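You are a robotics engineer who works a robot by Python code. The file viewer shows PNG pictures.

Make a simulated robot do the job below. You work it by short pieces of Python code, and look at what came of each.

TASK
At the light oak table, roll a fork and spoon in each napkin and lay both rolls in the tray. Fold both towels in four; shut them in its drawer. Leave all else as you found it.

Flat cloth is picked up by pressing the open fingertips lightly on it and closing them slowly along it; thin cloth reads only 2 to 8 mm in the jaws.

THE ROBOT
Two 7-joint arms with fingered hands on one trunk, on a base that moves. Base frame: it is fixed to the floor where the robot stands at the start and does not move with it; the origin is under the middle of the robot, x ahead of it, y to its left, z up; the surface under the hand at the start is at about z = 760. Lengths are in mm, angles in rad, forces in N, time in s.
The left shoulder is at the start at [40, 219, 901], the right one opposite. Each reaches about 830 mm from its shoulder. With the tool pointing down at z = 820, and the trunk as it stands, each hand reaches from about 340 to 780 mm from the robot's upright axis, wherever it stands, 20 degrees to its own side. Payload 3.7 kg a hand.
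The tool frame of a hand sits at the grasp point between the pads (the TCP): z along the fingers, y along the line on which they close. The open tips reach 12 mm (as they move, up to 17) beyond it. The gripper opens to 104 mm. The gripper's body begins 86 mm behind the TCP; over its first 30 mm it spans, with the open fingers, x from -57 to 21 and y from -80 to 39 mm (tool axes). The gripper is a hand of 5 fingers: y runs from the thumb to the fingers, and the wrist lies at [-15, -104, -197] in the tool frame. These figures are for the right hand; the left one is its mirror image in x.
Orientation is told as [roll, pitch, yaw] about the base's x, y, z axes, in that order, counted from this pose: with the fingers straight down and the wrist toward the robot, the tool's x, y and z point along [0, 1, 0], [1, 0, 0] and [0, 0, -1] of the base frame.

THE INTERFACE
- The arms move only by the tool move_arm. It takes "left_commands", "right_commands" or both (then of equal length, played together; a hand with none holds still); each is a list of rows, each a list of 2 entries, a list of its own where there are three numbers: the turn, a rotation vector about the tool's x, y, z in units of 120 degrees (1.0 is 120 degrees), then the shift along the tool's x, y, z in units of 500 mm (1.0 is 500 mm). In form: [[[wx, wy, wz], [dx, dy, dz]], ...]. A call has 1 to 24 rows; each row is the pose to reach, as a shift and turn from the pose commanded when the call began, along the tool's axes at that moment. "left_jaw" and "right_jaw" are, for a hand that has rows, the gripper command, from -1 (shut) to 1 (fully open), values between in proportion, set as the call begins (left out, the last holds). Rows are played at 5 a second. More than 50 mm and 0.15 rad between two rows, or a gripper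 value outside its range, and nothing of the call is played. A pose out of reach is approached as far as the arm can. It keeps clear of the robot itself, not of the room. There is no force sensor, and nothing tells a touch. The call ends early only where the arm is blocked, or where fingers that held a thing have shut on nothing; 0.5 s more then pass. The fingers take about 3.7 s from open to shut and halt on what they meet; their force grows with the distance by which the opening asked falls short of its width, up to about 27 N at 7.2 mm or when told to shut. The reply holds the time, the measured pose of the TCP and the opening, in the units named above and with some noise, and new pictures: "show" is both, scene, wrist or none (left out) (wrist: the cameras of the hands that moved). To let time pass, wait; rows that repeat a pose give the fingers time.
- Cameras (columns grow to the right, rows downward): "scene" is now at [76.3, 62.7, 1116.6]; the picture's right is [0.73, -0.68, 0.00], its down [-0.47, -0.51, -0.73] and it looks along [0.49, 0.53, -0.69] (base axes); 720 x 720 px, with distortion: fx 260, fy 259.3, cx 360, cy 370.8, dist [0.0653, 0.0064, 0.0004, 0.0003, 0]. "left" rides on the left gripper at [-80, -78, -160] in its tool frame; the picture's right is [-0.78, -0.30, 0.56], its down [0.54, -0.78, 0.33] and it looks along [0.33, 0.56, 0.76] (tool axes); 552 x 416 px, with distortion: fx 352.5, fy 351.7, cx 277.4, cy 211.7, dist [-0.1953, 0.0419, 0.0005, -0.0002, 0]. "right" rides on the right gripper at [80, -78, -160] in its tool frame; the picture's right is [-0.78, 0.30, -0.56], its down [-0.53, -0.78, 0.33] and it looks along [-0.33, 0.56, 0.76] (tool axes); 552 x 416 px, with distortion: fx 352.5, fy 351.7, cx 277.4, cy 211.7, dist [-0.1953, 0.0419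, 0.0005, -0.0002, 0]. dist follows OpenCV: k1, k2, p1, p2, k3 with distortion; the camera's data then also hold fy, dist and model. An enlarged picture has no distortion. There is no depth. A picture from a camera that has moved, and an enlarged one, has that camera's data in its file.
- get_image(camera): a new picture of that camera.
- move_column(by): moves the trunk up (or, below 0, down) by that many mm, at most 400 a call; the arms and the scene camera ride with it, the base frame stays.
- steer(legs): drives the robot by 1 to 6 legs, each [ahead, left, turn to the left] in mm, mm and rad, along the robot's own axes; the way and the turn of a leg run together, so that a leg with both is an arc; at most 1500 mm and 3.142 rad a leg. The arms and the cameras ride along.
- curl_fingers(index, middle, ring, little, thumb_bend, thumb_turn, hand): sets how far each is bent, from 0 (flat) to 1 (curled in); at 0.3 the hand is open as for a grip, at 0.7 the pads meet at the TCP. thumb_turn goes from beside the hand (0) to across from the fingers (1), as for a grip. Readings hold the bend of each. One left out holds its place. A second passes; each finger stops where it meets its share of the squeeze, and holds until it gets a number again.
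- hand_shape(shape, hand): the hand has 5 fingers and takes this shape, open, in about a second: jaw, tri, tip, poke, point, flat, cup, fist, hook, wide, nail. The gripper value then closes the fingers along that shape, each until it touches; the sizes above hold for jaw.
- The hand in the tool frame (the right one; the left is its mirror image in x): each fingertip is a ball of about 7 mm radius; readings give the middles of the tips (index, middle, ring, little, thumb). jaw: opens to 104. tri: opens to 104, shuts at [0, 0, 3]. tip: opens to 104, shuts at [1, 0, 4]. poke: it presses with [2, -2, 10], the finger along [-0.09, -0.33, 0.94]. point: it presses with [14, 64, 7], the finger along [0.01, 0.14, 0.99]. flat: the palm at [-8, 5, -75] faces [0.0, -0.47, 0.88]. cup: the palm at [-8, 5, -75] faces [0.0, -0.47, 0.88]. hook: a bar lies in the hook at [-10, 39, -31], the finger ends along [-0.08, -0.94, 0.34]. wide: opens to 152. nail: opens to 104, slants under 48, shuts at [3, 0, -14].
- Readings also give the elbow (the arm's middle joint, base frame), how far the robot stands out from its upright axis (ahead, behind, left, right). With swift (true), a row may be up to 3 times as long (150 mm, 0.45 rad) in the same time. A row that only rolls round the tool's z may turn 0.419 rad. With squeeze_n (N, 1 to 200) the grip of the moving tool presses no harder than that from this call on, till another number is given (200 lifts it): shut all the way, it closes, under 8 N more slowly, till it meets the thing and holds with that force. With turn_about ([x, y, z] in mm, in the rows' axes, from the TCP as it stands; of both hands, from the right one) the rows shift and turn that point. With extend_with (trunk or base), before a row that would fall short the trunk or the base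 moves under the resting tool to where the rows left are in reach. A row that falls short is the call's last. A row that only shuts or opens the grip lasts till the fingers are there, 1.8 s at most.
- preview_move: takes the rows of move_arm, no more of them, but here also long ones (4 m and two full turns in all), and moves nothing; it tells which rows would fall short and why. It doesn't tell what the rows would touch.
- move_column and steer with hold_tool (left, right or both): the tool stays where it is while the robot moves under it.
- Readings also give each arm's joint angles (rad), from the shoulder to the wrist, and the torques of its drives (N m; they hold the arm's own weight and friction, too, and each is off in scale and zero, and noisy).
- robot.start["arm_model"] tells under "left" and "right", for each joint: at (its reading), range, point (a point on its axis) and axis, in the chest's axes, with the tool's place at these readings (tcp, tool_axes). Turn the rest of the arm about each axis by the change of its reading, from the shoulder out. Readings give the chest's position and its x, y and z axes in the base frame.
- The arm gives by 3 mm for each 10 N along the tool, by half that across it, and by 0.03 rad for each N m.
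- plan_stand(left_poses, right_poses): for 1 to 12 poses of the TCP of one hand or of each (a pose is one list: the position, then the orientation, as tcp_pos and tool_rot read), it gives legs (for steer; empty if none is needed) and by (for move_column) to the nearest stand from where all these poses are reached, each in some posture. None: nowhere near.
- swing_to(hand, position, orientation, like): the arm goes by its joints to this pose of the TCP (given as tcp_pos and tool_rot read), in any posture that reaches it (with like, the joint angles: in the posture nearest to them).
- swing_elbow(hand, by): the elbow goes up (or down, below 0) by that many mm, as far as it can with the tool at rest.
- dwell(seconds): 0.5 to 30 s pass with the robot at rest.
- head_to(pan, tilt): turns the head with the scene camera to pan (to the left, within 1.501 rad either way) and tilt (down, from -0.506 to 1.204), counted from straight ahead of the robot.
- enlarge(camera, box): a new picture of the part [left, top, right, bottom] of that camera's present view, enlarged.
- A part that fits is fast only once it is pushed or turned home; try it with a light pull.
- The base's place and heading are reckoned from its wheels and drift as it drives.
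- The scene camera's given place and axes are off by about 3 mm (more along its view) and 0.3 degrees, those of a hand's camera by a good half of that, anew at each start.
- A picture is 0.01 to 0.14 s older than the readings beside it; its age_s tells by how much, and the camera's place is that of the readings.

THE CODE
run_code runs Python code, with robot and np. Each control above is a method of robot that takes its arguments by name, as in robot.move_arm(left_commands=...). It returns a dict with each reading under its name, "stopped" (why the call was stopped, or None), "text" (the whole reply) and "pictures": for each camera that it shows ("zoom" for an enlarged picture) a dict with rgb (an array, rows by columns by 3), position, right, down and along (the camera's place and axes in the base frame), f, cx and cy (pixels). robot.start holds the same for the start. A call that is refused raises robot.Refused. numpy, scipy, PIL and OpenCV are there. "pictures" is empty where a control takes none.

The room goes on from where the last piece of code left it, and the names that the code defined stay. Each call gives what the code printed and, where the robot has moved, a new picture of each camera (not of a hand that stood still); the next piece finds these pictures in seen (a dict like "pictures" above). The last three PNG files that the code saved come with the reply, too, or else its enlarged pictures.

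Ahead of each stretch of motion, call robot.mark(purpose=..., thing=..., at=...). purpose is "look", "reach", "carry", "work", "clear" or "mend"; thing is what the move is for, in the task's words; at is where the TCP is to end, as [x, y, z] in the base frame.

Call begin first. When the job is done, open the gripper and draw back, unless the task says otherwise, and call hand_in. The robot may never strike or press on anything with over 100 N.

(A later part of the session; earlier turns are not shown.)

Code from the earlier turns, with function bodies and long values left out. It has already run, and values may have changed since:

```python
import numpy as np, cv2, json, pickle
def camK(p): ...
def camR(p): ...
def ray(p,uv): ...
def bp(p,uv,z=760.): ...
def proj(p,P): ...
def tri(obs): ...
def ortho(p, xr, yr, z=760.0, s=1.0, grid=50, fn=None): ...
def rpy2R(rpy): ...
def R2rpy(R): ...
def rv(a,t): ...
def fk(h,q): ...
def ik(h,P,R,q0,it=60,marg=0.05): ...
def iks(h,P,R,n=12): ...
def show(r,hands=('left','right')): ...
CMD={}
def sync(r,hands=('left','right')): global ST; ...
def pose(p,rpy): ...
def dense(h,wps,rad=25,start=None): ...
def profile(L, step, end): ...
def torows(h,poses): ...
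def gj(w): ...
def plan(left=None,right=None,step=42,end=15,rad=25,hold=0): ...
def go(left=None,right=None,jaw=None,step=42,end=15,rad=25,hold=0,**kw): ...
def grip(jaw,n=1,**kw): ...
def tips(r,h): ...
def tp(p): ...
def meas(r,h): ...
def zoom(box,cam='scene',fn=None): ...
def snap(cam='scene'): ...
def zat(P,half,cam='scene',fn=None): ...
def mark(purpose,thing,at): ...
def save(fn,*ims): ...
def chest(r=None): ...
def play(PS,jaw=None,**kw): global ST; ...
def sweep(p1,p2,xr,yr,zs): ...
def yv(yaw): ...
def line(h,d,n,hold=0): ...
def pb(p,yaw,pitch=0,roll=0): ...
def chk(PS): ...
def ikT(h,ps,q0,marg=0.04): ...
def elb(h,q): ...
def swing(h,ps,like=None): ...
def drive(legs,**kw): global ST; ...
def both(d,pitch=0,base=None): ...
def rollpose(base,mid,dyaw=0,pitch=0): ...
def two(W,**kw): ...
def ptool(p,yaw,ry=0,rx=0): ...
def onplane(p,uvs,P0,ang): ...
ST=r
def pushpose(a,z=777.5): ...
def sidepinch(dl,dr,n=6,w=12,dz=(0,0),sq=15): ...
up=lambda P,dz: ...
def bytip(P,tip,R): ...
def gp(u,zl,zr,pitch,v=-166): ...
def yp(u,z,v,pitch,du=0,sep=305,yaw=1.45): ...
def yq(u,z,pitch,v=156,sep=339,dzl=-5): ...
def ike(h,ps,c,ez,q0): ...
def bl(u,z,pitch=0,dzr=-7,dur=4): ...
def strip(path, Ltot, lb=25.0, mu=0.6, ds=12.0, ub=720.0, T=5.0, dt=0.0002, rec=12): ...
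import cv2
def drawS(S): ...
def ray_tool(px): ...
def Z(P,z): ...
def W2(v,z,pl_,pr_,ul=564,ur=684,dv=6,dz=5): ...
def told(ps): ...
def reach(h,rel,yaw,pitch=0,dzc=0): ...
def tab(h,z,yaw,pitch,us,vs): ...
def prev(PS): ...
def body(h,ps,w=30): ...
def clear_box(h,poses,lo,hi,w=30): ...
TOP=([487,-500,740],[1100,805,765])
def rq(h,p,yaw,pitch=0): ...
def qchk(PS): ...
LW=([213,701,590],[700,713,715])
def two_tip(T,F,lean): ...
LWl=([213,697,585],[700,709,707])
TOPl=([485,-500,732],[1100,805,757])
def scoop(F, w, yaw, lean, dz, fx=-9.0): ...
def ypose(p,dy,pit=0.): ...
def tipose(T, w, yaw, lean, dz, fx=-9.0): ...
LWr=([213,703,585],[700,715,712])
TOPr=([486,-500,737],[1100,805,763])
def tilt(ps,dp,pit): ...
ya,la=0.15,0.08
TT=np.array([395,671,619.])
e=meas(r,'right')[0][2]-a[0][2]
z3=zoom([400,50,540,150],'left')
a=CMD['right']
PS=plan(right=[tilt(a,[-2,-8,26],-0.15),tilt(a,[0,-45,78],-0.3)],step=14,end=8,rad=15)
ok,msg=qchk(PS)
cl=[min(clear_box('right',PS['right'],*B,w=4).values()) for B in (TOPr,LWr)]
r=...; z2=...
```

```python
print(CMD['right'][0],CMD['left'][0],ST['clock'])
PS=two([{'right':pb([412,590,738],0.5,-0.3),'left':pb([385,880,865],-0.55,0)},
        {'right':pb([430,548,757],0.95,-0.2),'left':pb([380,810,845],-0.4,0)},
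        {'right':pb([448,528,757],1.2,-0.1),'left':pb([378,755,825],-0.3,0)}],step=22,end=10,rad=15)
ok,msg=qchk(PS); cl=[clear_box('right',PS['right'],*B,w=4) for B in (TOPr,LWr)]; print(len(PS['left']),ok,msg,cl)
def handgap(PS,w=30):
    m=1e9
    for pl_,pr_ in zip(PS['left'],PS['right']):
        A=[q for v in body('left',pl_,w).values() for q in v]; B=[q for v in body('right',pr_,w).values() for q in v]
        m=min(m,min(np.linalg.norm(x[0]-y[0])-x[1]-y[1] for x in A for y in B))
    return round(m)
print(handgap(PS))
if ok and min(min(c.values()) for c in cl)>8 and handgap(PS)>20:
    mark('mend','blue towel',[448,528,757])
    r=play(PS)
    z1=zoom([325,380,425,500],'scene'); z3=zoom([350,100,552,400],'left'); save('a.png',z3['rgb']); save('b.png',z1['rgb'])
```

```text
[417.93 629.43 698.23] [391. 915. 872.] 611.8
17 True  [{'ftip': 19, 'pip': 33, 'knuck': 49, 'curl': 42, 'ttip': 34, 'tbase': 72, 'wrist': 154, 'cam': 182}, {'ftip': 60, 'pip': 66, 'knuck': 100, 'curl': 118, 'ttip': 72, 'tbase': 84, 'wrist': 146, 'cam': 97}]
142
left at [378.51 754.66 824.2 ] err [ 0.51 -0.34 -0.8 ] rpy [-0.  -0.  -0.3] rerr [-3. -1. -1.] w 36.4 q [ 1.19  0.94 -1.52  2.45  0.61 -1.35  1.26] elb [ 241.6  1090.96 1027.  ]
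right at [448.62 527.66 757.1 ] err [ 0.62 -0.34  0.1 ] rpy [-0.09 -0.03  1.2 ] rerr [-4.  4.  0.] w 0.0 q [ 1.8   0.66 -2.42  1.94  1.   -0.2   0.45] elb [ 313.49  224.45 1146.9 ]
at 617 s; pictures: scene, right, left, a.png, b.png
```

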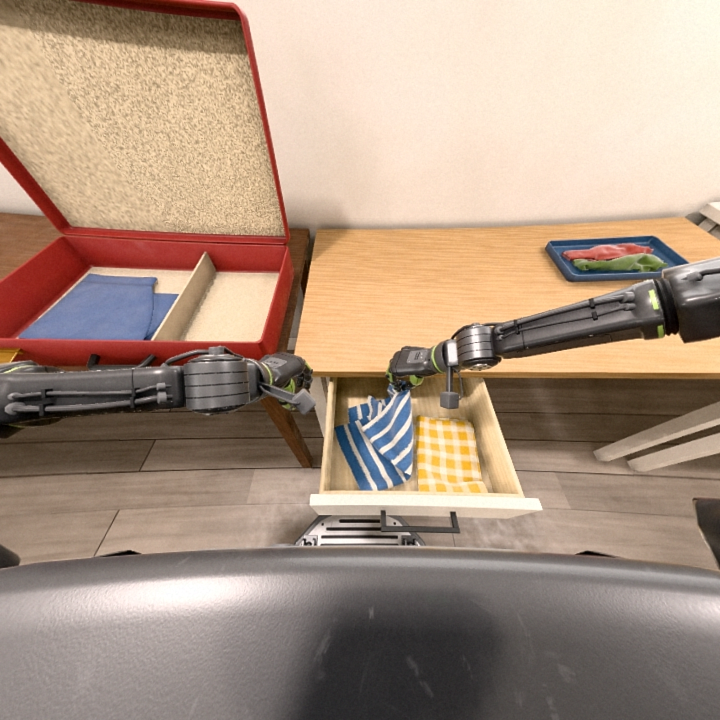

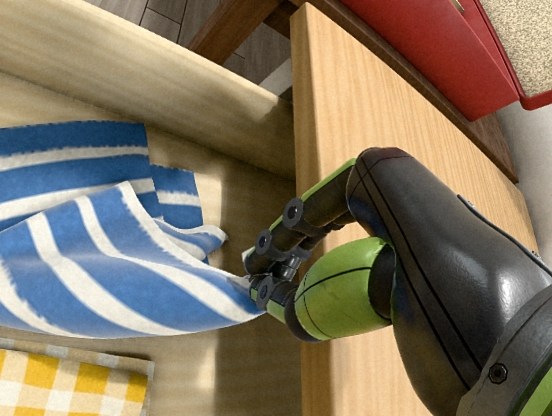

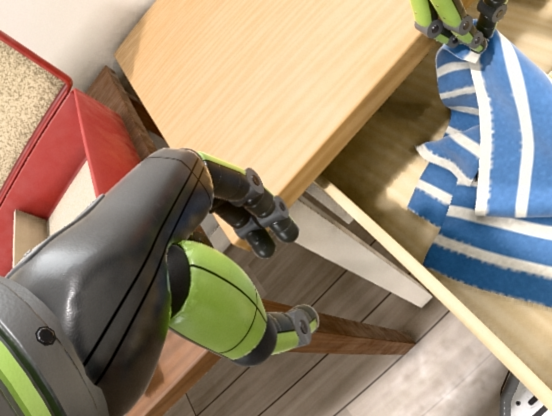

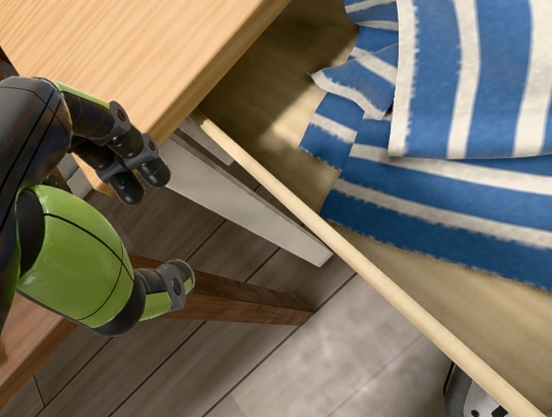

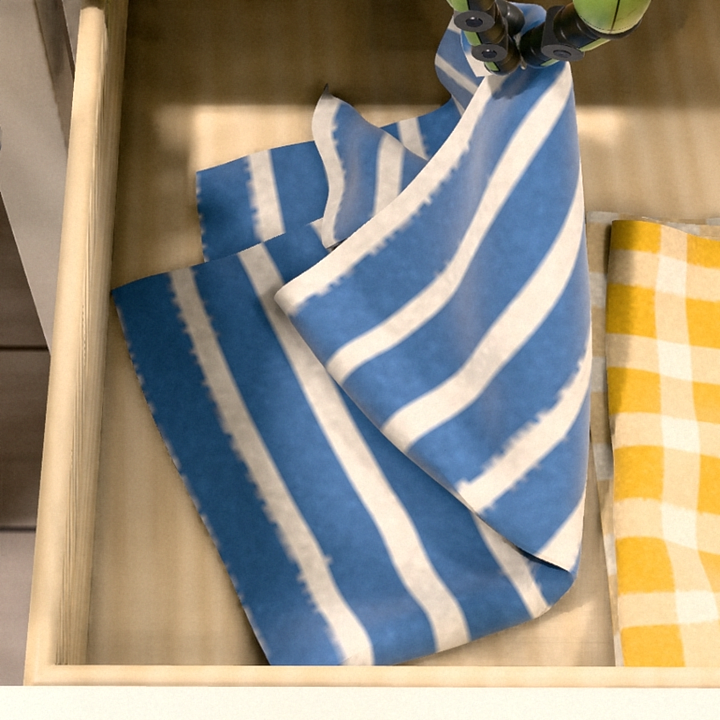

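```python
z3=zoom([400,100,510,240],'left'); z2=zoom([90,140,270,300],'right'); z1=zoom([345,380,415,440],'scene')
save('a.png',cv2.resize(z3['rgb'],None,fx=1.6,fy=1.6)); save('b.png',cv2.resize(z2['rgb'],None,fx=1.6,fy=1.6)); save('c.png',z1['rgb'])
pl=snap('left'); pr=snap('right'); ps=snap('scene')
print('c2',tri([(pl,(417,148)),(pr,(227,238))]),'tube',tri([(pl,(476,215)),(pr,(127,181))]))
```

```text
c2 (array([497.7 , 598.81, 616.35]), [5.704764923499982, 5.704764923499918]) tube (array([389.72, 624.65, 623.73]), [5.310084725081145, 5.310084725081123])
at 617 s; pictures: a.png, b.png, c.png
```

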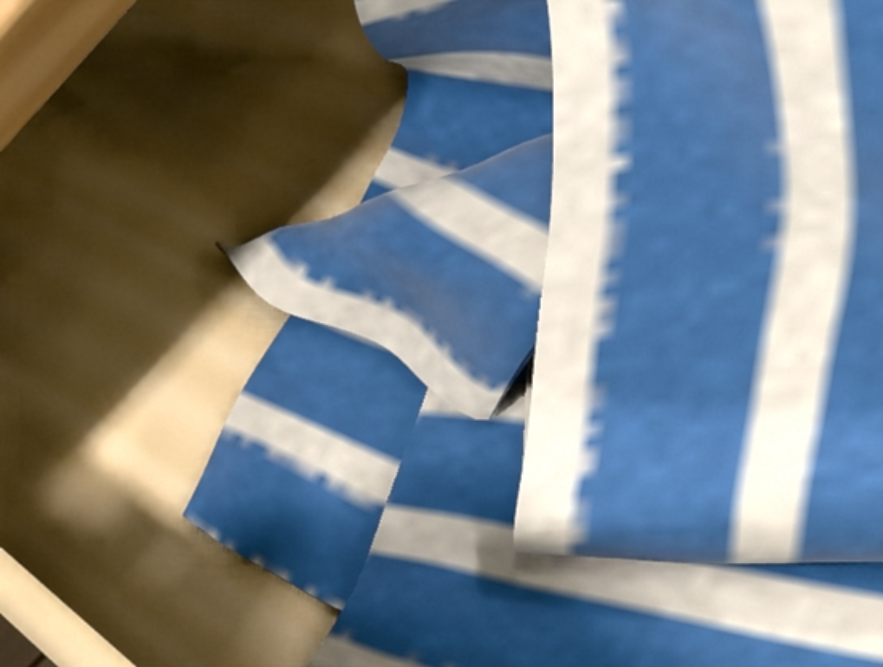

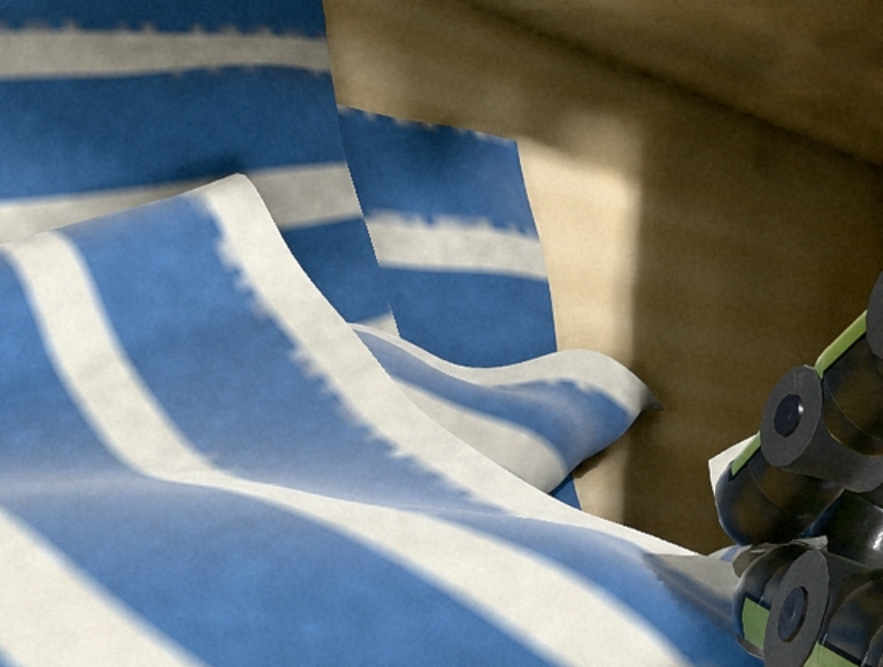

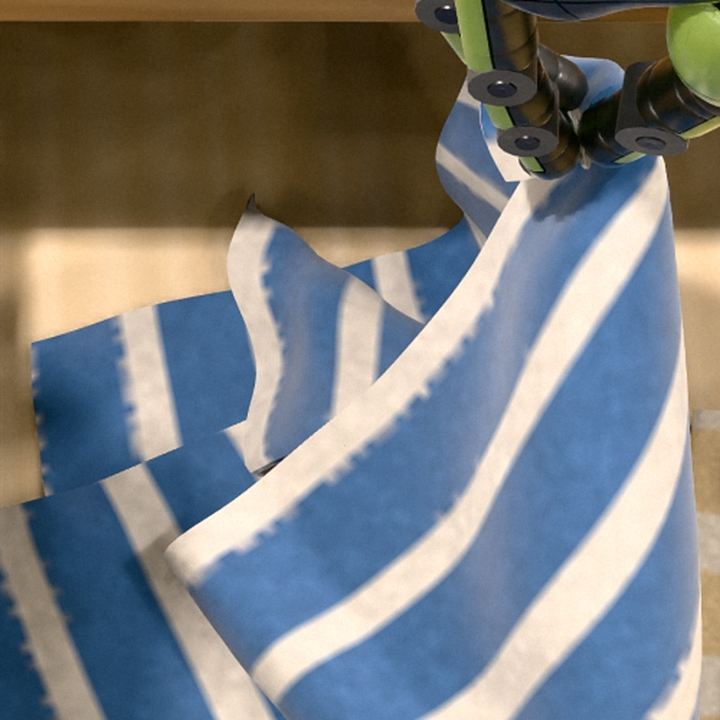

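```python
ol=ortho(pl,(380,500),(590,710),z=605,s=6,grid=20); save('o.png',ol)
T0=np.array([417,650,610.2]); F0=np.array([458,645,610.2])
for lean in (0.3,0.45):
    a,w=two_tip(T0,F0,lean)
    print(lean,a[0],w,a[1][:,2].round(2),clear_box('left',[a],*LWl,w=w),clear_box('left',[a],*TOPl,w=w))
    PS=plan(left=[tilt(a,[-55,-5,140],-0.2),tilt(a,[-20,-2,55],-0.15),tilt(a,[-1,0,10],-0.02)],step=32,end=6,rad=20)
    print(qchk(PS),[min(clear_box('left',PS['left'],*B,w=w).values()) for B in (TOPl,LWl)],handgap({'left':PS['left'],'right':[CMD['right']]*len(PS['left'])}))
```

```text
0.3 [437.74 650.98 614.47] 26.096401824480555 [ 0.06  0.29 -0.95] {'ftip': 28, 'pip': 36, 'knuck': 17, 'curl': 8, 'ttip': 40, 'tbase': 54, 'wrist': 83, 'cam': 148} {'ftip': 113, 'pip': 61, 'knuck': 8, 'curl': 43, 'ttip': 132, 'tbase': 88, 'wrist': 119, 'cam': 96}
(True, '') [8, 8] 17
0.45 [437.66 650.31 614.94] 26.096401824480555 [ 0.08  0.43 -0.9 ] {'ftip': 29, 'pip': 44, 'knuck': 34, 'curl': 20, 'ttip': 40, 'tbase': 63, 'wrist': 97, 'cam': 163} {'ftip': 111, 'pip': 60, 'knuck': 9, 'curl': 41, 'ttip': 132, 'tbase': 91, 'wrist': 120, 'cam': 99}
(True, '') [10, 20] 15
at 617 s; pictures: scene, o.png
```

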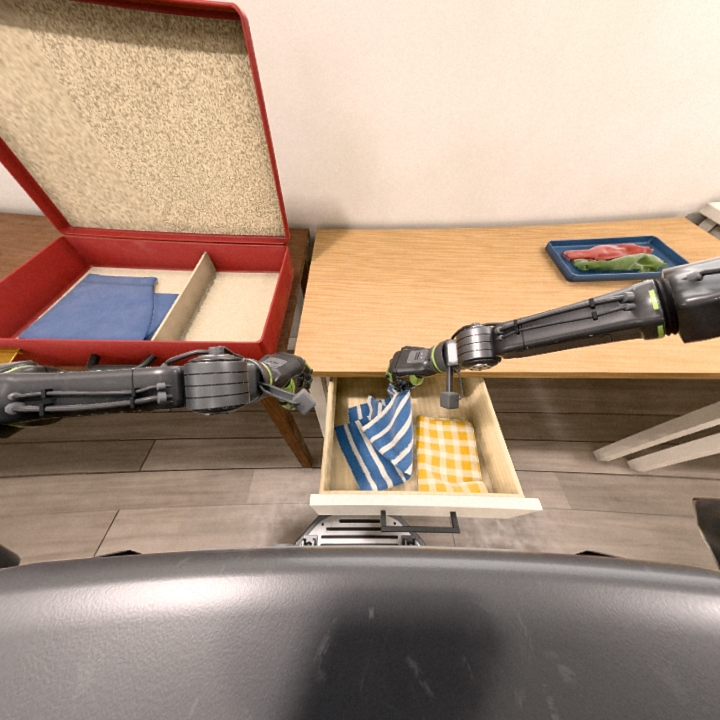

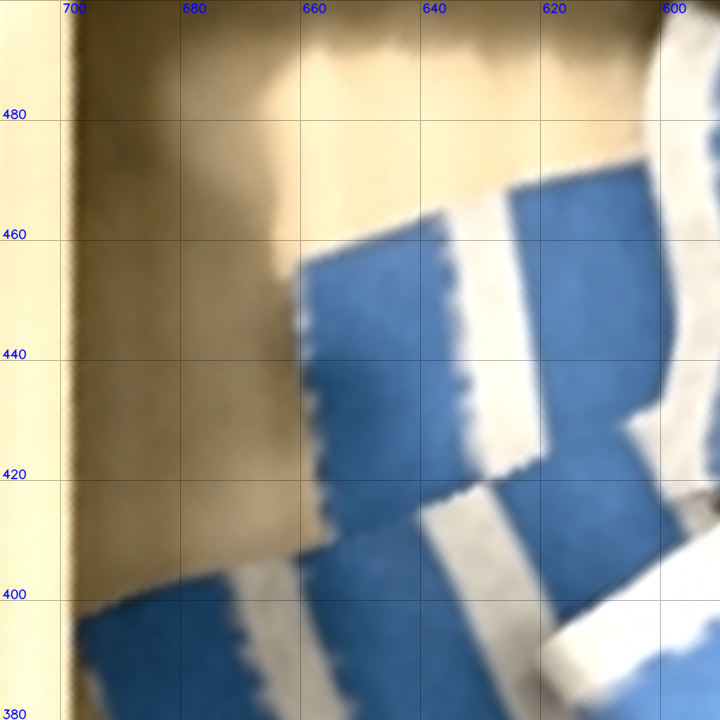

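```python
T0=np.array([417.5,649,609.8]); F0=np.array([457.5,641,610.6]); a,w=two_tip(T0,F0,0.38)
PS=two([{'left':tilt(a,[-55,-5,140],-0.2),'right':pb([447,514,760],1.25,-0.05)},
        {'left':tilt(a,[-20,-2,55],-0.15),'right':pb([446,508,761],1.27,-0.03)},
        {'left':tilt(a,[-1,1,7],-0.02),'right':pb([446,507,761],1.27,-0.03)}],step=32,end=6,rad=20)
ok,msg=qchk(PS); cl=[min(clear_box('left',PS['left'],*B,w=w).values()) for B in (TOPl,LWl)]+[min(clear_box('right',PS['right'],*TOPr,w=4).values())]; g=handgap(PS); print(w,ok,msg,cl,g)
if ok and min(cl)>8 and g>20:
    mark('mend','blue towel',a[0])
    r=play(PS,jaw={'left':w+1}); t=tips(r,'left'); print(t[[0,1,4]])
    pl=snap('left'); im=pl['rgb'].copy()
    for P in (t[0],t[4]):
        q=np.ravel(proj(pl,np.array([P[0],P[1],604.5]))); cv2.circle(im,(int(round(q[0])),int(round(q[1]))),1,(255,0,0),-1)
    save('a.png',cv2.resize(im[170:370,200:400],None,fx=4,fy=4))
```

```text
25.579894419166077 True  [11, 17, 19] 28
left at [437.5  647.99 621.3 ] err [ 0.67 -1.14 -0.43] rpy [ 0.36 -0.15  0.  ] rerr [ 2. -2.  3.] w 24.9 q [ 1.07  0.05 -2.08  1.52  0.32 -1.62  1.81] elb [328.19 845.48 940.8 ]
right at [446.43 506.36 761.2 ] err [ 0.43 -0.64  0.2 ] rpy [-0.03 -0.01  1.27] rerr [ 2. -2.  2.] w 0.0 q [ 1.7   0.79 -2.23  1.88  1.71 -0.36 -0.38] elb [ 291.94  194.06 1117.8 ]
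[[457.97 642.64 617.71]
 [456.98 657.67 623.38]
 [416.98 648.5  615.87]]
at 620 s; pictures: scene, right, left, a.png
```

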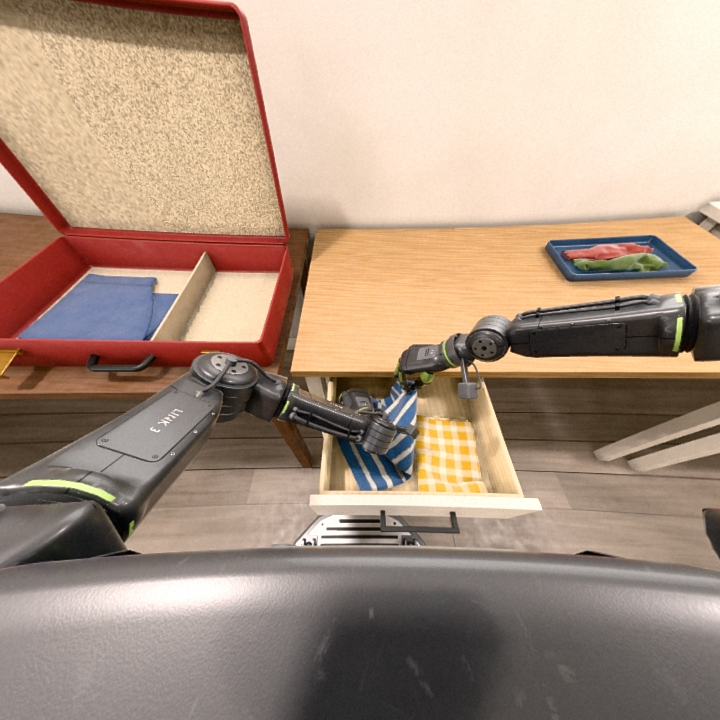

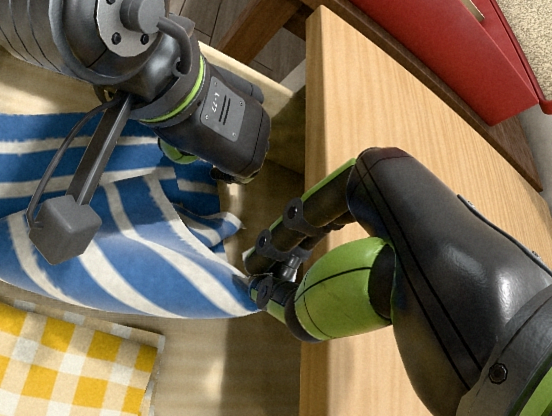

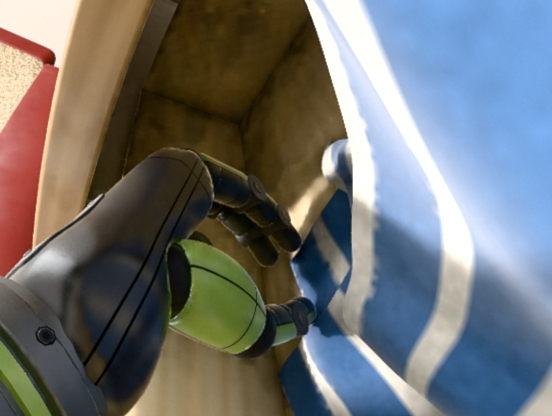

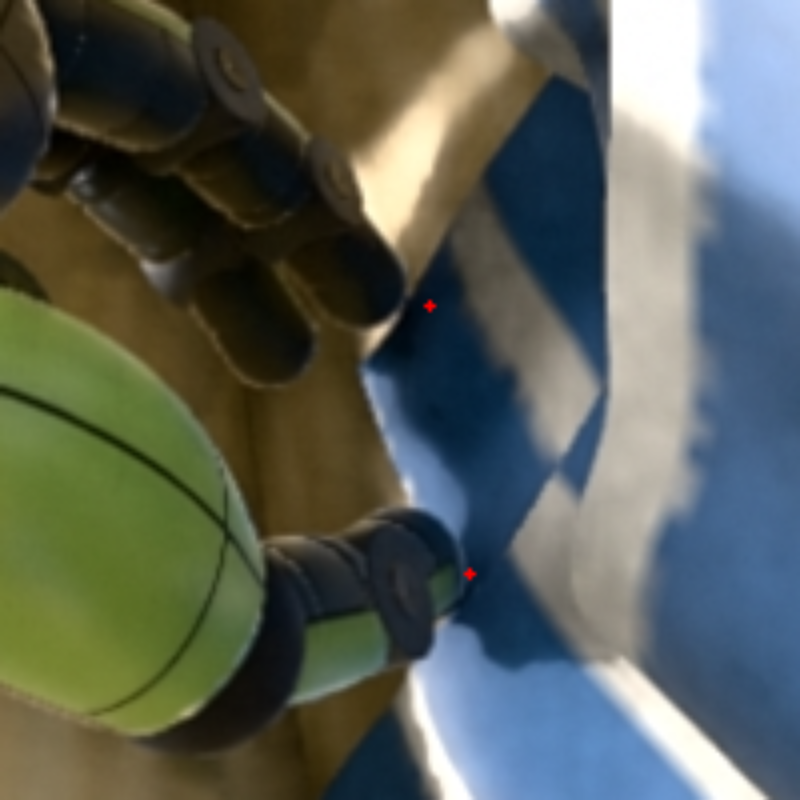

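```python
T0=np.array([418,649,610.4]); F0=np.array([456.5,641,609.6]); a,w=two_tip(T0,F0,0.38); off=np.array([0,2,-2.6])
print(min(clear_box('left',[(a[0]+off,a[1])],*TOPl,w=w).values()))
r=play({'left':[(a[0]+off+[0,-1,4],a[1]),(a[0]+off,a[1])]}); print(tips(r,'left')[[0,4]], r['left_fingertips'])
if meas(r,'left')[0][2]-(a[0]+off)[2]>1.2:
    rows=[(a[0]+off+np.array([-3*t,0,0]),a[1]) for t in (0.3,0.6,1,1)]
    r=play({'left':rows},jaw={'left':12},squeeze_n=15); print(tips(r,'left')[[0,4]])
z3=zoom([220,200,360,360],'left'); save('a.png',z3['rgb'])
```

```text
8
left at [438.25 646.87 615.  ] err [ 0.51 -3.22  3.07] rpy [ 0.37 -0.09  0.  ] rerr [-4. -0.  3.] w 25.8 q [ 1.07  0.05 -2.05  1.49  0.36 -1.57  1.76] elb [328.19 845.48 940.8 ]
[[458.49 641.53 610.25]
 [417.76 649.49 610.61]] [[-7.4, 19.7, 4.2], [8.7, 19.6, 4.2], [25.1, -6.5, -55.6], [36.0, -7.0, -60.7], [1.6, -20.8, 3.3]]
STOPPED stopped in row 3 (left hand): the held thing left the tool; the commanded pose is now the measured one
clock: 623.1
left_tcp_pos: [342.3, 703.1, 616.0]
left_tool_rot: [0.367, -0.092, 0.145]
left_gripper_width: 12.0
left_shape: tri
left_bend: [0.62, 0.65, 0.95, 0.96, 0.66, 1.0]
left_fingertips: [[-8.9, 14.5, 4.4], [9.1, 13.0, 4.5], [25.1, -6.5, -55.6], [36.0, -7.0, -60.7], [0.2, -15.3, 2.9]]
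left_joint angles: [1.068, 0.058, -2.049, 1.496, 0.361, -1.578, 1.759]
left_joint torques: [8.31, -1.83, 3.21, 2.14, -0.48, -0.42, 0.09]
left_elbow: [207.1, 884.9, 941.1]
right_tcp_pos: [371.3, 563.7, 761.1]
right_tool_rot: [-0.03, -0.011, 1.412]
right_gripper_width: 0.0
right_shape: tri
right_bend: [0.7, 0.
left at [437.06 648.46 616.  ] err [0. 0. 0.] rpy [ 0.37 -0.09  0.  ] rerr [0. 0. 0.] w 12.0 q [ 1.07  0.06 -2.05  1.5   0.36 -1.58  1.76] elb [328.56 847.34 941.1 ]
[[452.21 641.8  610.06]
 [422.06 649.61 611.97]]
at 623 s; pictures: scene, left, a.png
```

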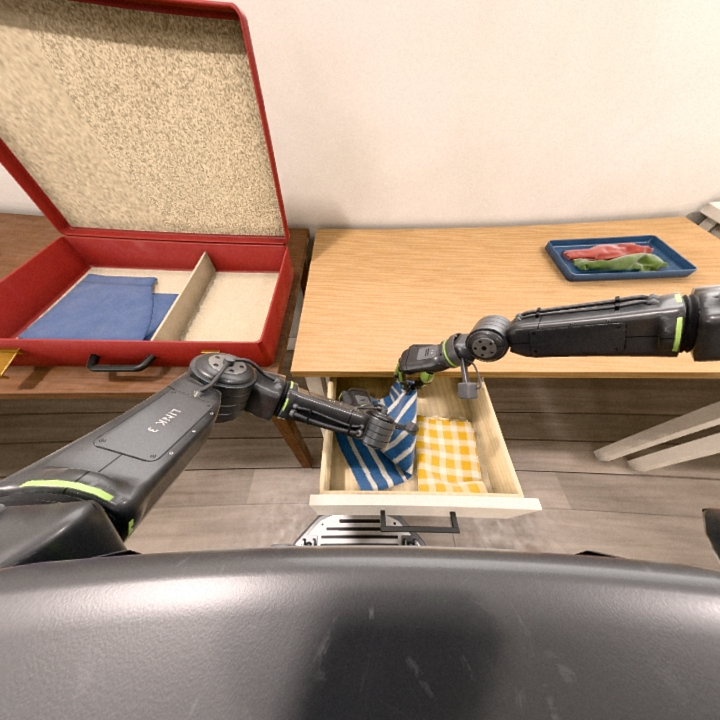

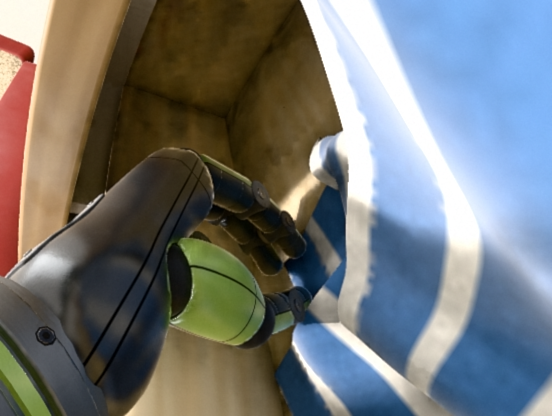

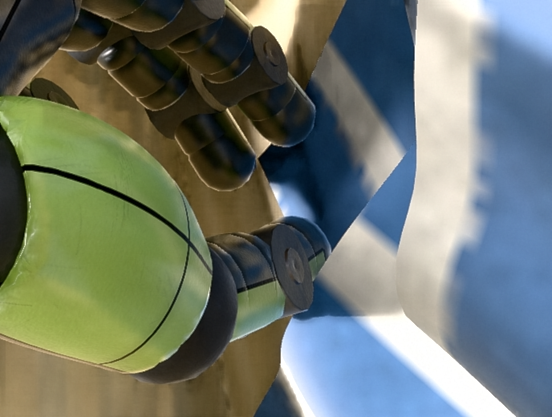

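```python
a=CMD['left']
PS=two([{'left':tilt(a,[-10,2,35],-0.12),'right':pb([445,510,765],1.25,-0.05)},
        {'left':tilt(a,[-55,10,150],-0.2),'right':pb([435,520,810],1.15,-0.1)},
        {'left':pb([370,800,840],-0.6,-0.1),'right':pb([420,545,940],0.9,-0.3)},
        {'left':pb([370,830,860],-0.8,-0.2),'right':pb([410,570,1100],0.7,-0.6)}],step=32,end=12,rad=20)
ok,msg=qchk(PS); cl=[min(clear_box('left',PS['left'],*B,w=40).values()) for B in (TOPl,LWl)]+[min(clear_box('right',PS['right'],*TOPr,w=4).values())]; g=handgap(PS); print(len(PS['left']),ok,msg,cl,g)
if ok and min(cl)>8 and g>20:
    mark('mend','blue towel',[410,570,1100])
    r=play(PS,jaw={'left':40})
    z1=zat([410,580,830],230); save('a.png',z1['rgb'])
```

```text
16 False left hand would fall short: row 11, 12, 13, 14, 15, 16 (row 11: joint 4 at its end (1 is at the shoulder); short by 16.0 mm and 0.07 rad; another post [14, 17, 23] 47
at 623 s; pictures: scene
```

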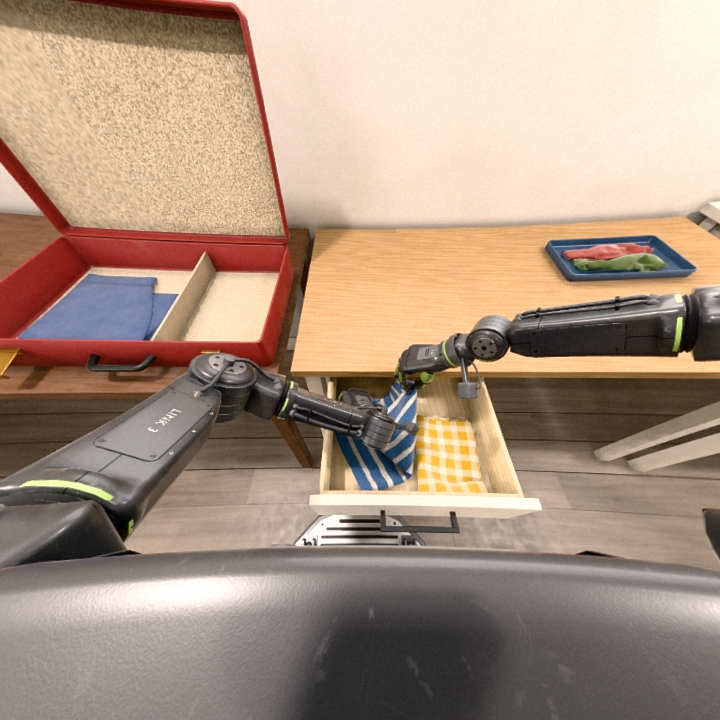

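```python
print(chest())
print(CMD)
s=snap('scene')
save('a.png', s['rgb'])
```

```text
(array([  17.02,  624.54, 1101.2 ]), array([[ 1.  , -0.01,  0.  ],
       [ 0.01,  1.  , -0.  ],
       [-0.  ,  0.  ,  1.  ]]))
{'left': (array([437.06, 648.46, 616.  ]), array([[-0.04,  1.  ,  0.08],
       [ 0.93,  0.  ,  0.36],
       [ 0.36,  0.09, -0.93]])), 'right': (array([446., 507., 761.]), array([[-0.95,  0.3 ,  0.03],
       [ 0.3 ,  0.96,  0.  ],
       [-0.03,  0.01, -1.  ]]))}
at 623 s; pictures: a.png
```

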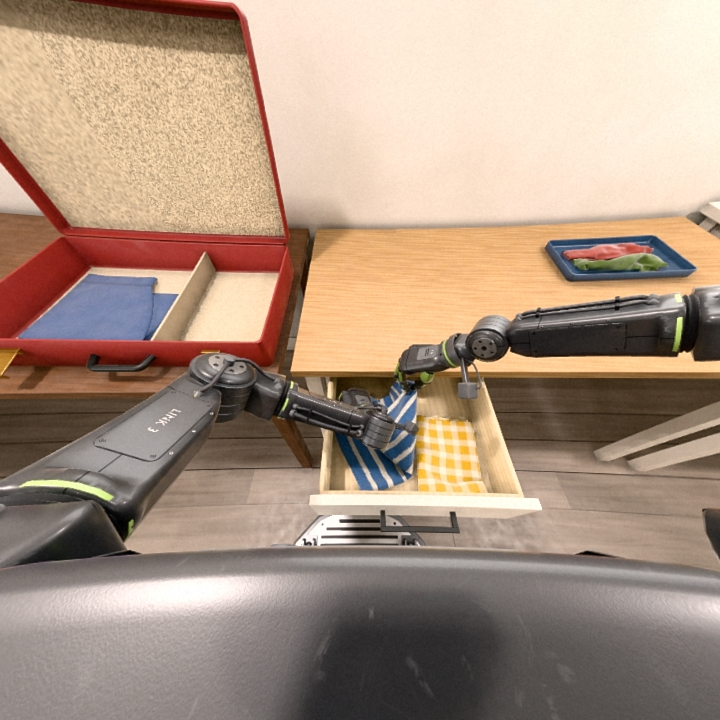

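```python
a=CMD['left']
print(told(a), told(CMD['right']))
L=[tilt(a,[-10,2,35],-0.12), tilt(a,[-55,10,150],-0.2), pb([378,755,825],-0.3,0), pb([385,830,850],-0.4,0)]
R=[pb([445,510,765],1.27,-0.03), pb([435,520,810],1.2,-0.1), pb([420,545,940],1.0,-0.35), pb([410,570,1100],0.7,-0.6)]
PS=two([{'left':l,'right':r} for l,r in zip(L,R)],step=42,end=15,rad=25)
print(type(PS), {k:len(v) for k,v in PS.items()})
print(qchk(PS))
print(handgap(PS))
for nm,B in [('TOPl',TOPl),('LWl',LWl)]:
    print(nm, clear_box('left',PS['left'],*B,w=40))
print(TOP,TOPl,LW,LWl)
z=zoom([320,340,480,500]); 
```

```text
[342.29999999999995, 703.0999999999999, 616.0, 0.367, -0.09199999999999986, 0.1449999999999999] [370.8879751862083, 564.2757392111365, 761.0, -0.028653780136512097, -0.008887209972376686, 1.4101273356305803]
<class 'dict'> {'left': 12, 'right': 12}
(True, '')
49
TOPl {'ftip': 50, 'pip': 15, 'knuck': 15, 'curl': 35, 'ttip': 104, 'tbase': 102, 'wrist': 142, 'cam': 119}
LWl {'ftip': 27, 'pip': 44, 'knuck': 41, 'curl': 17, 'ttip': 34, 'tbase': 56, 'wrist': 94, 'cam': 153}
([487, -500, 740], [1100, 805, 765]) ([485, -500, 732], [1100, 805, 757]) ([213, 701, 590], [700, 713, 715]) ([213, 697, 585], [700, 709, 707])
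at 623 s; pictures: scene, 1438_zoom.png
```

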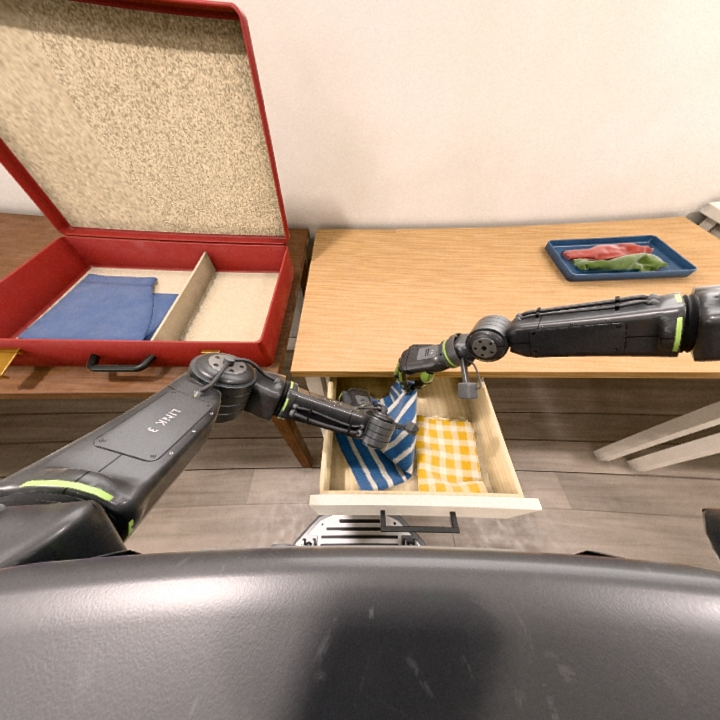

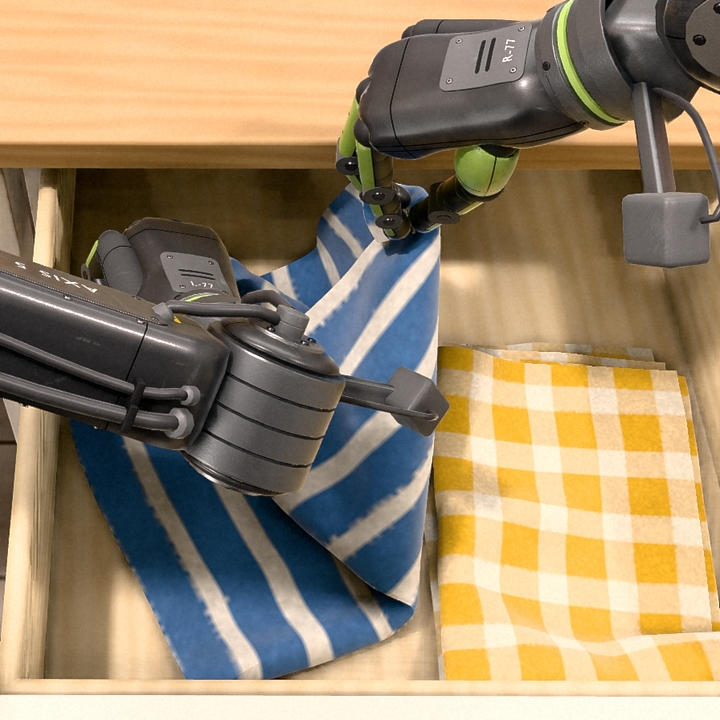

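```python
mark('mend','blue towel',[410,570,1100])
ok,msg=qchk(PS)
if ok:
    r=play(PS,jaw={'left':40})
    print(r['stopped'], meas(r,'left'), meas(r,'right'))
```

```text
left at [383.6  831.61 848.3 ] err [-1.4   1.61 -1.7 ] rpy [-0.01 -0.   -0.41] rerr [-7. -3. -5.] w 40.9 q [ 1.87  1.24 -2.15  2.44  0.83 -0.9   1.05] elb [ 168.83 1140.7  1125.2 ]
right at [ 408.25  570.82 1100.4 ] err [-1.75  0.82  0.4 ] rpy [-0.42 -0.45  0.8 ] rerr [-1. -2.  7.] w 0.0 q [ 2.15  0.79 -1.56  2.49  1.   -1.25  1.09] elb [ 256.04  197.3  1232.  ]
None (array([383.6 , 831.61, 848.3 ]), array([[ 0.39,  0.92,  0.  ],
       [ 0.92, -0.39, -0.01],
       [-0.  ,  0.  , -1.  ]])) (array([ 408.25,  570.82, 1100.4 ]), array([[-0.54,  0.63,  0.57],
       [ 0.76,  0.65,  0.  ],
       [-0.37,  0.43, -0.82]]))
at 626 s; pictures: scene, right, left
```

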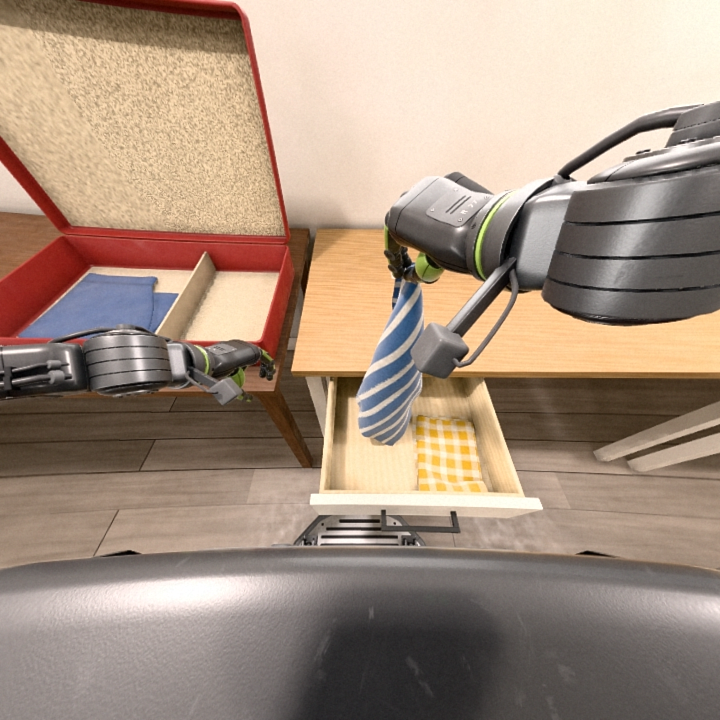

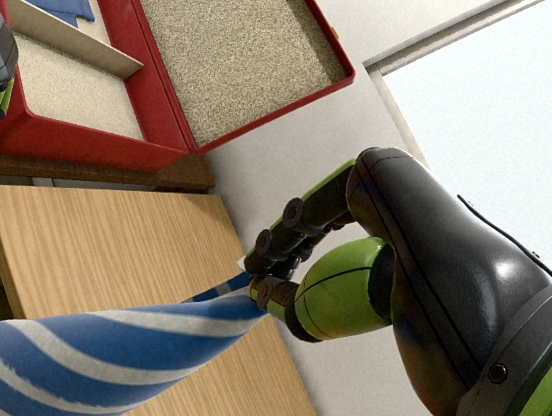

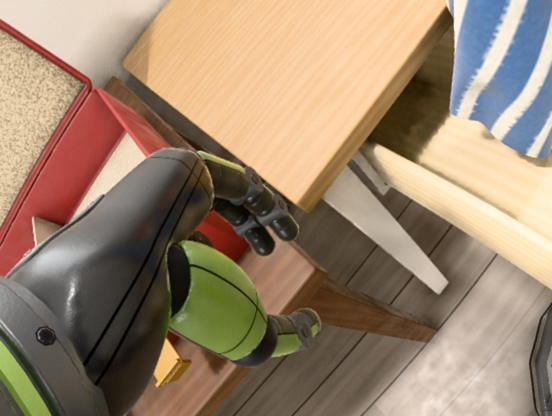

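```python
z1=zoom([320,260,480,460])
z2=zoom([372,0,552,180],'left')
z3=zoom([0,200,320,416],'right')
S=snap('scene'); Lp=snap('left'); Rp=snap('right')
```

```text
at 629 s; pictures: 1443_zoom.png, 1444_zoom.png, 1445_zoom.png
```

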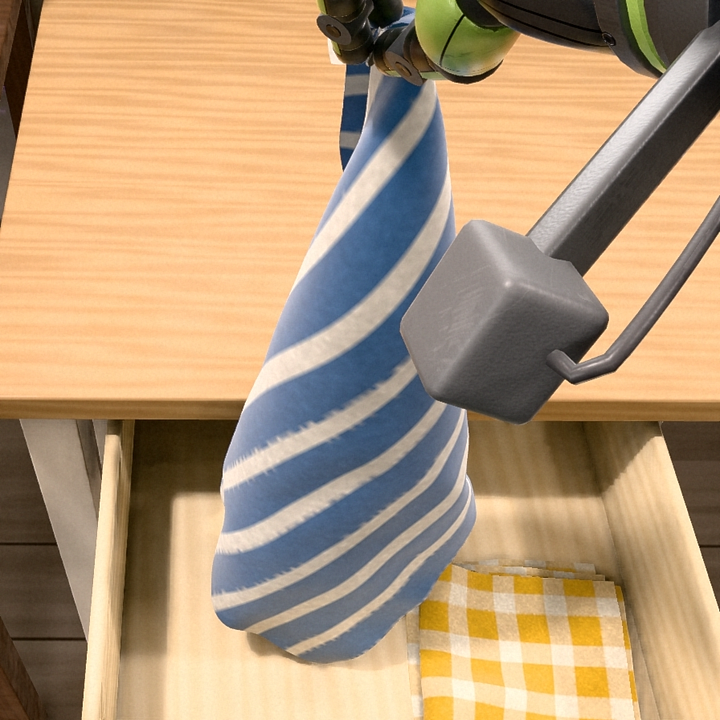

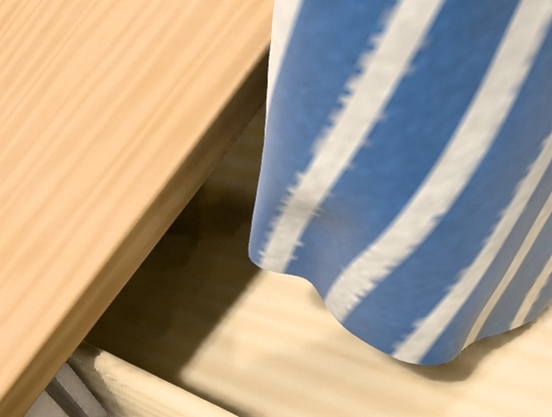

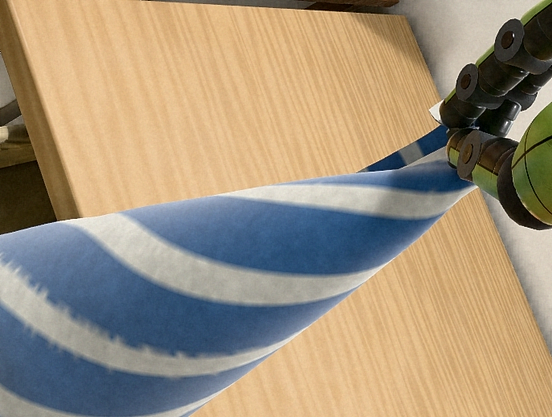

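```python
from scipy.spatial.transform import Rotation as Rot
def turnz(ps,p,ang):
    return (np.array(p,float), Rot.from_euler('z',ang).as_matrix()@ps[1])
Rn=turnz(CMD['right'],[425,555,1170],0.75)
Ln=pb([430,775,880],0,0,-0.88)
print(Ln[1].round(2)); print(Rn[1].round(2))
PS=two([{'left':Ln,'right':Rn}],step=25,end=12)
print(len(PS['left']),qchk(PS),handgap(PS))
print(S['position'])
```

```text
[[ 0.    1.    0.  ]
 [ 0.64  0.   -0.77]
 [-0.77  0.   -0.64]]
[[-0.91  0.02  0.41]
 [ 0.2   0.9   0.38]
 [-0.36  0.43 -0.83]]
13 (True, '') 213
[ 108.96  627.03 1301.5 ]
at 629 s; pictures: scene
```

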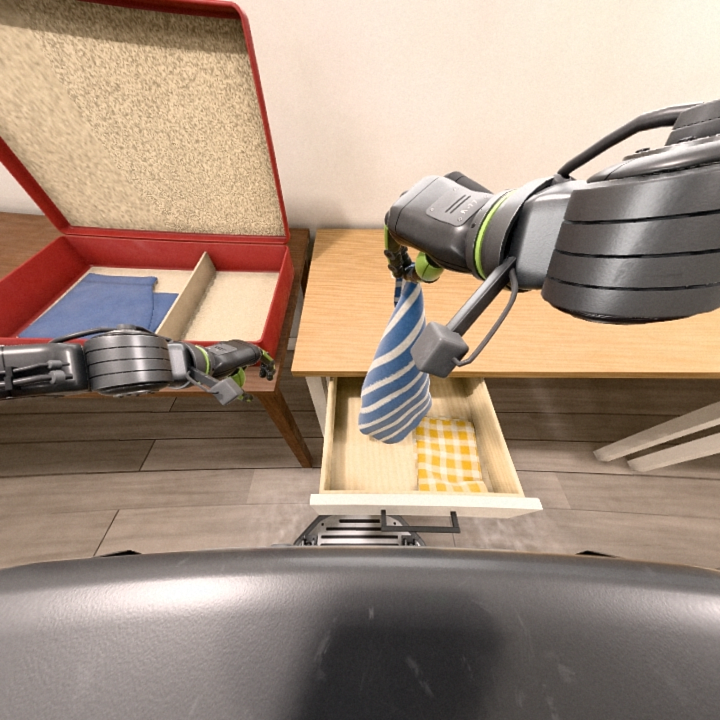

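```python
mark('mend','blue towel',[430,775,880])
if qchk(PS)[0]:
    r=play(PS,jaw={'left':60})
    print(r['stopped'])
    meas(r,'left'); meas(r,'right')
```

```text
left at [429.18 776.71 878.1 ] err [-0.82  1.71 -1.9 ] rpy [-0.88 -0.   -0.  ] rerr [-3. -3. -0.] w 58.8 q [ 1.51  1.33 -1.93  2.23  0.78 -0.25  1.69] elb [ 143.99 1150.06 1089.  ]
right at [ 424.05  554.65 1169.9 ] err [-0.95 -0.35 -0.1 ] rpy [-0.42 -0.45  1.54] rerr [ 3. -2. -2.] w 0.0 q [ 2.    1.03 -1.39  2.04  2.12 -0.78 -0.49] elb [ 219.45  144.79 1178.9 ]
None
at 633 s; pictures: scene, right, left
```

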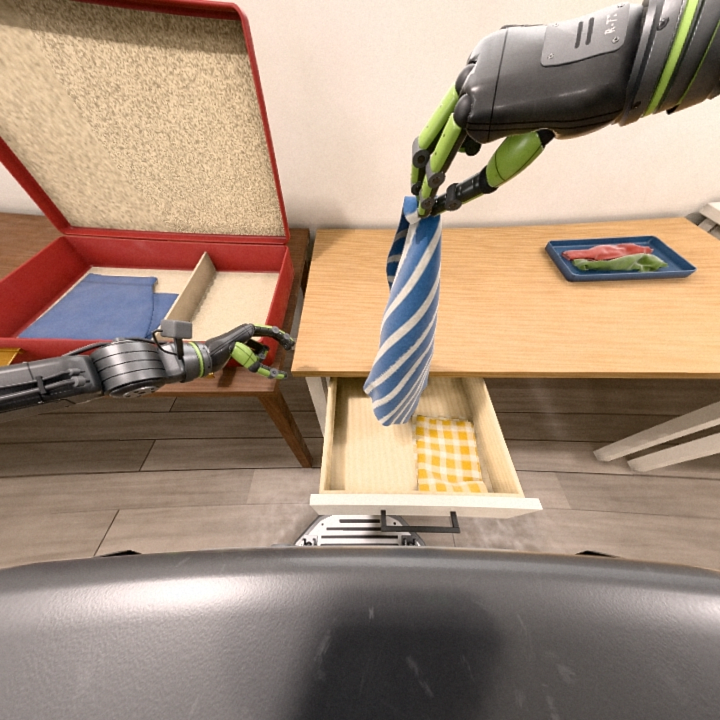

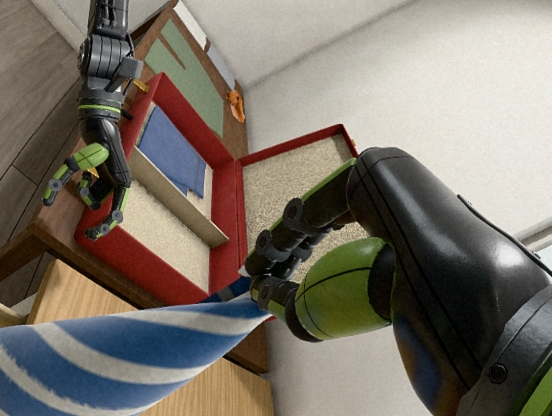

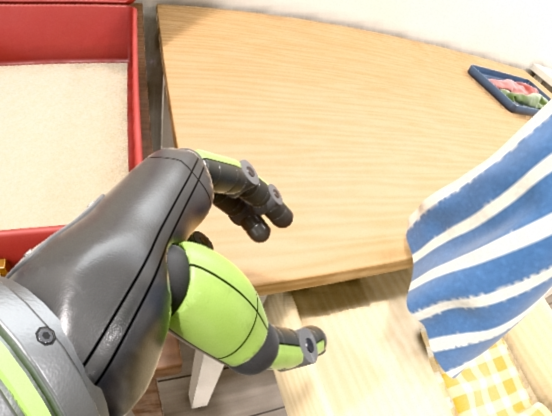

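```python
import time
time.sleep(2.0)
S=snap('scene'); Lp=snap('left'); Rp=snap('right')
z1=zoom([290,190,530,430])
z2=zoom([252,90,552,400],'left')
save('a.png',Lp['rgb'])
save('b.png',z1['rgb']); save('c.png',z2['rgb'])
```

```text
at 634 s; pictures: a.png, b.png, c.png
```

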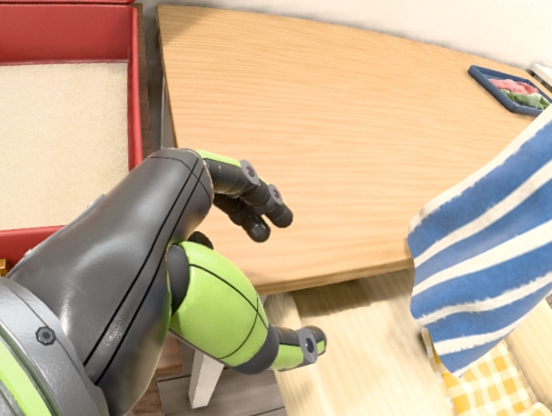

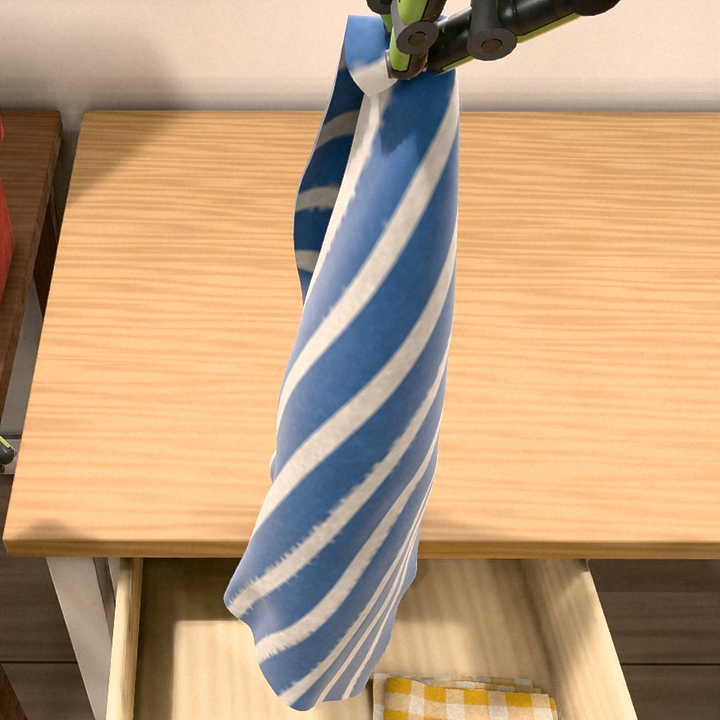

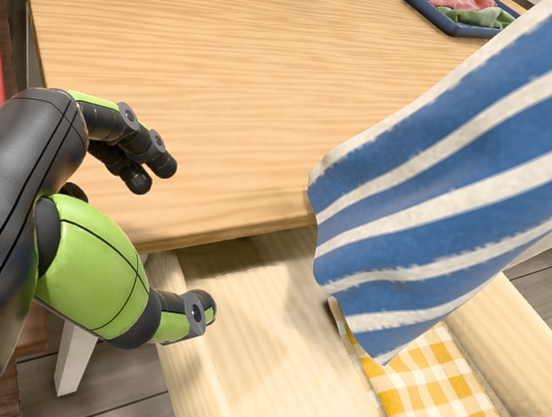

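```python
z3=zoom([380,180,480,280],'left')
z4=zoom([350,320,440,430])
save('a.png',z3['rgb']); save('b.png',z4['rgb'])
print(tri([(z1,(272,470)),(Lp,(412,215))]))
print(tri([(z1,(225,605)),(Lp,(412,310))]))
print(tri([(z1,(262,655)),(Lp,(432,345))]))
print(tri([(z1,(300,710)),(Lp,(458,377))]))
```

```text
(array([513.06, 583.27, 814.74]), [8.765326760901381, 8.765326760901434])
(array([419.09, 619.42, 779.72]), [0.8793089811283671, 0.8793089811282552])
(array([387.33, 592.19, 754.39]), [3.5400302048877426, 3.540030204887705])
(array([348.79, 564.71, 738.84]), [4.426822741516825, 4.426822741516989])
at 634 s; pictures: a.png, b.png
```

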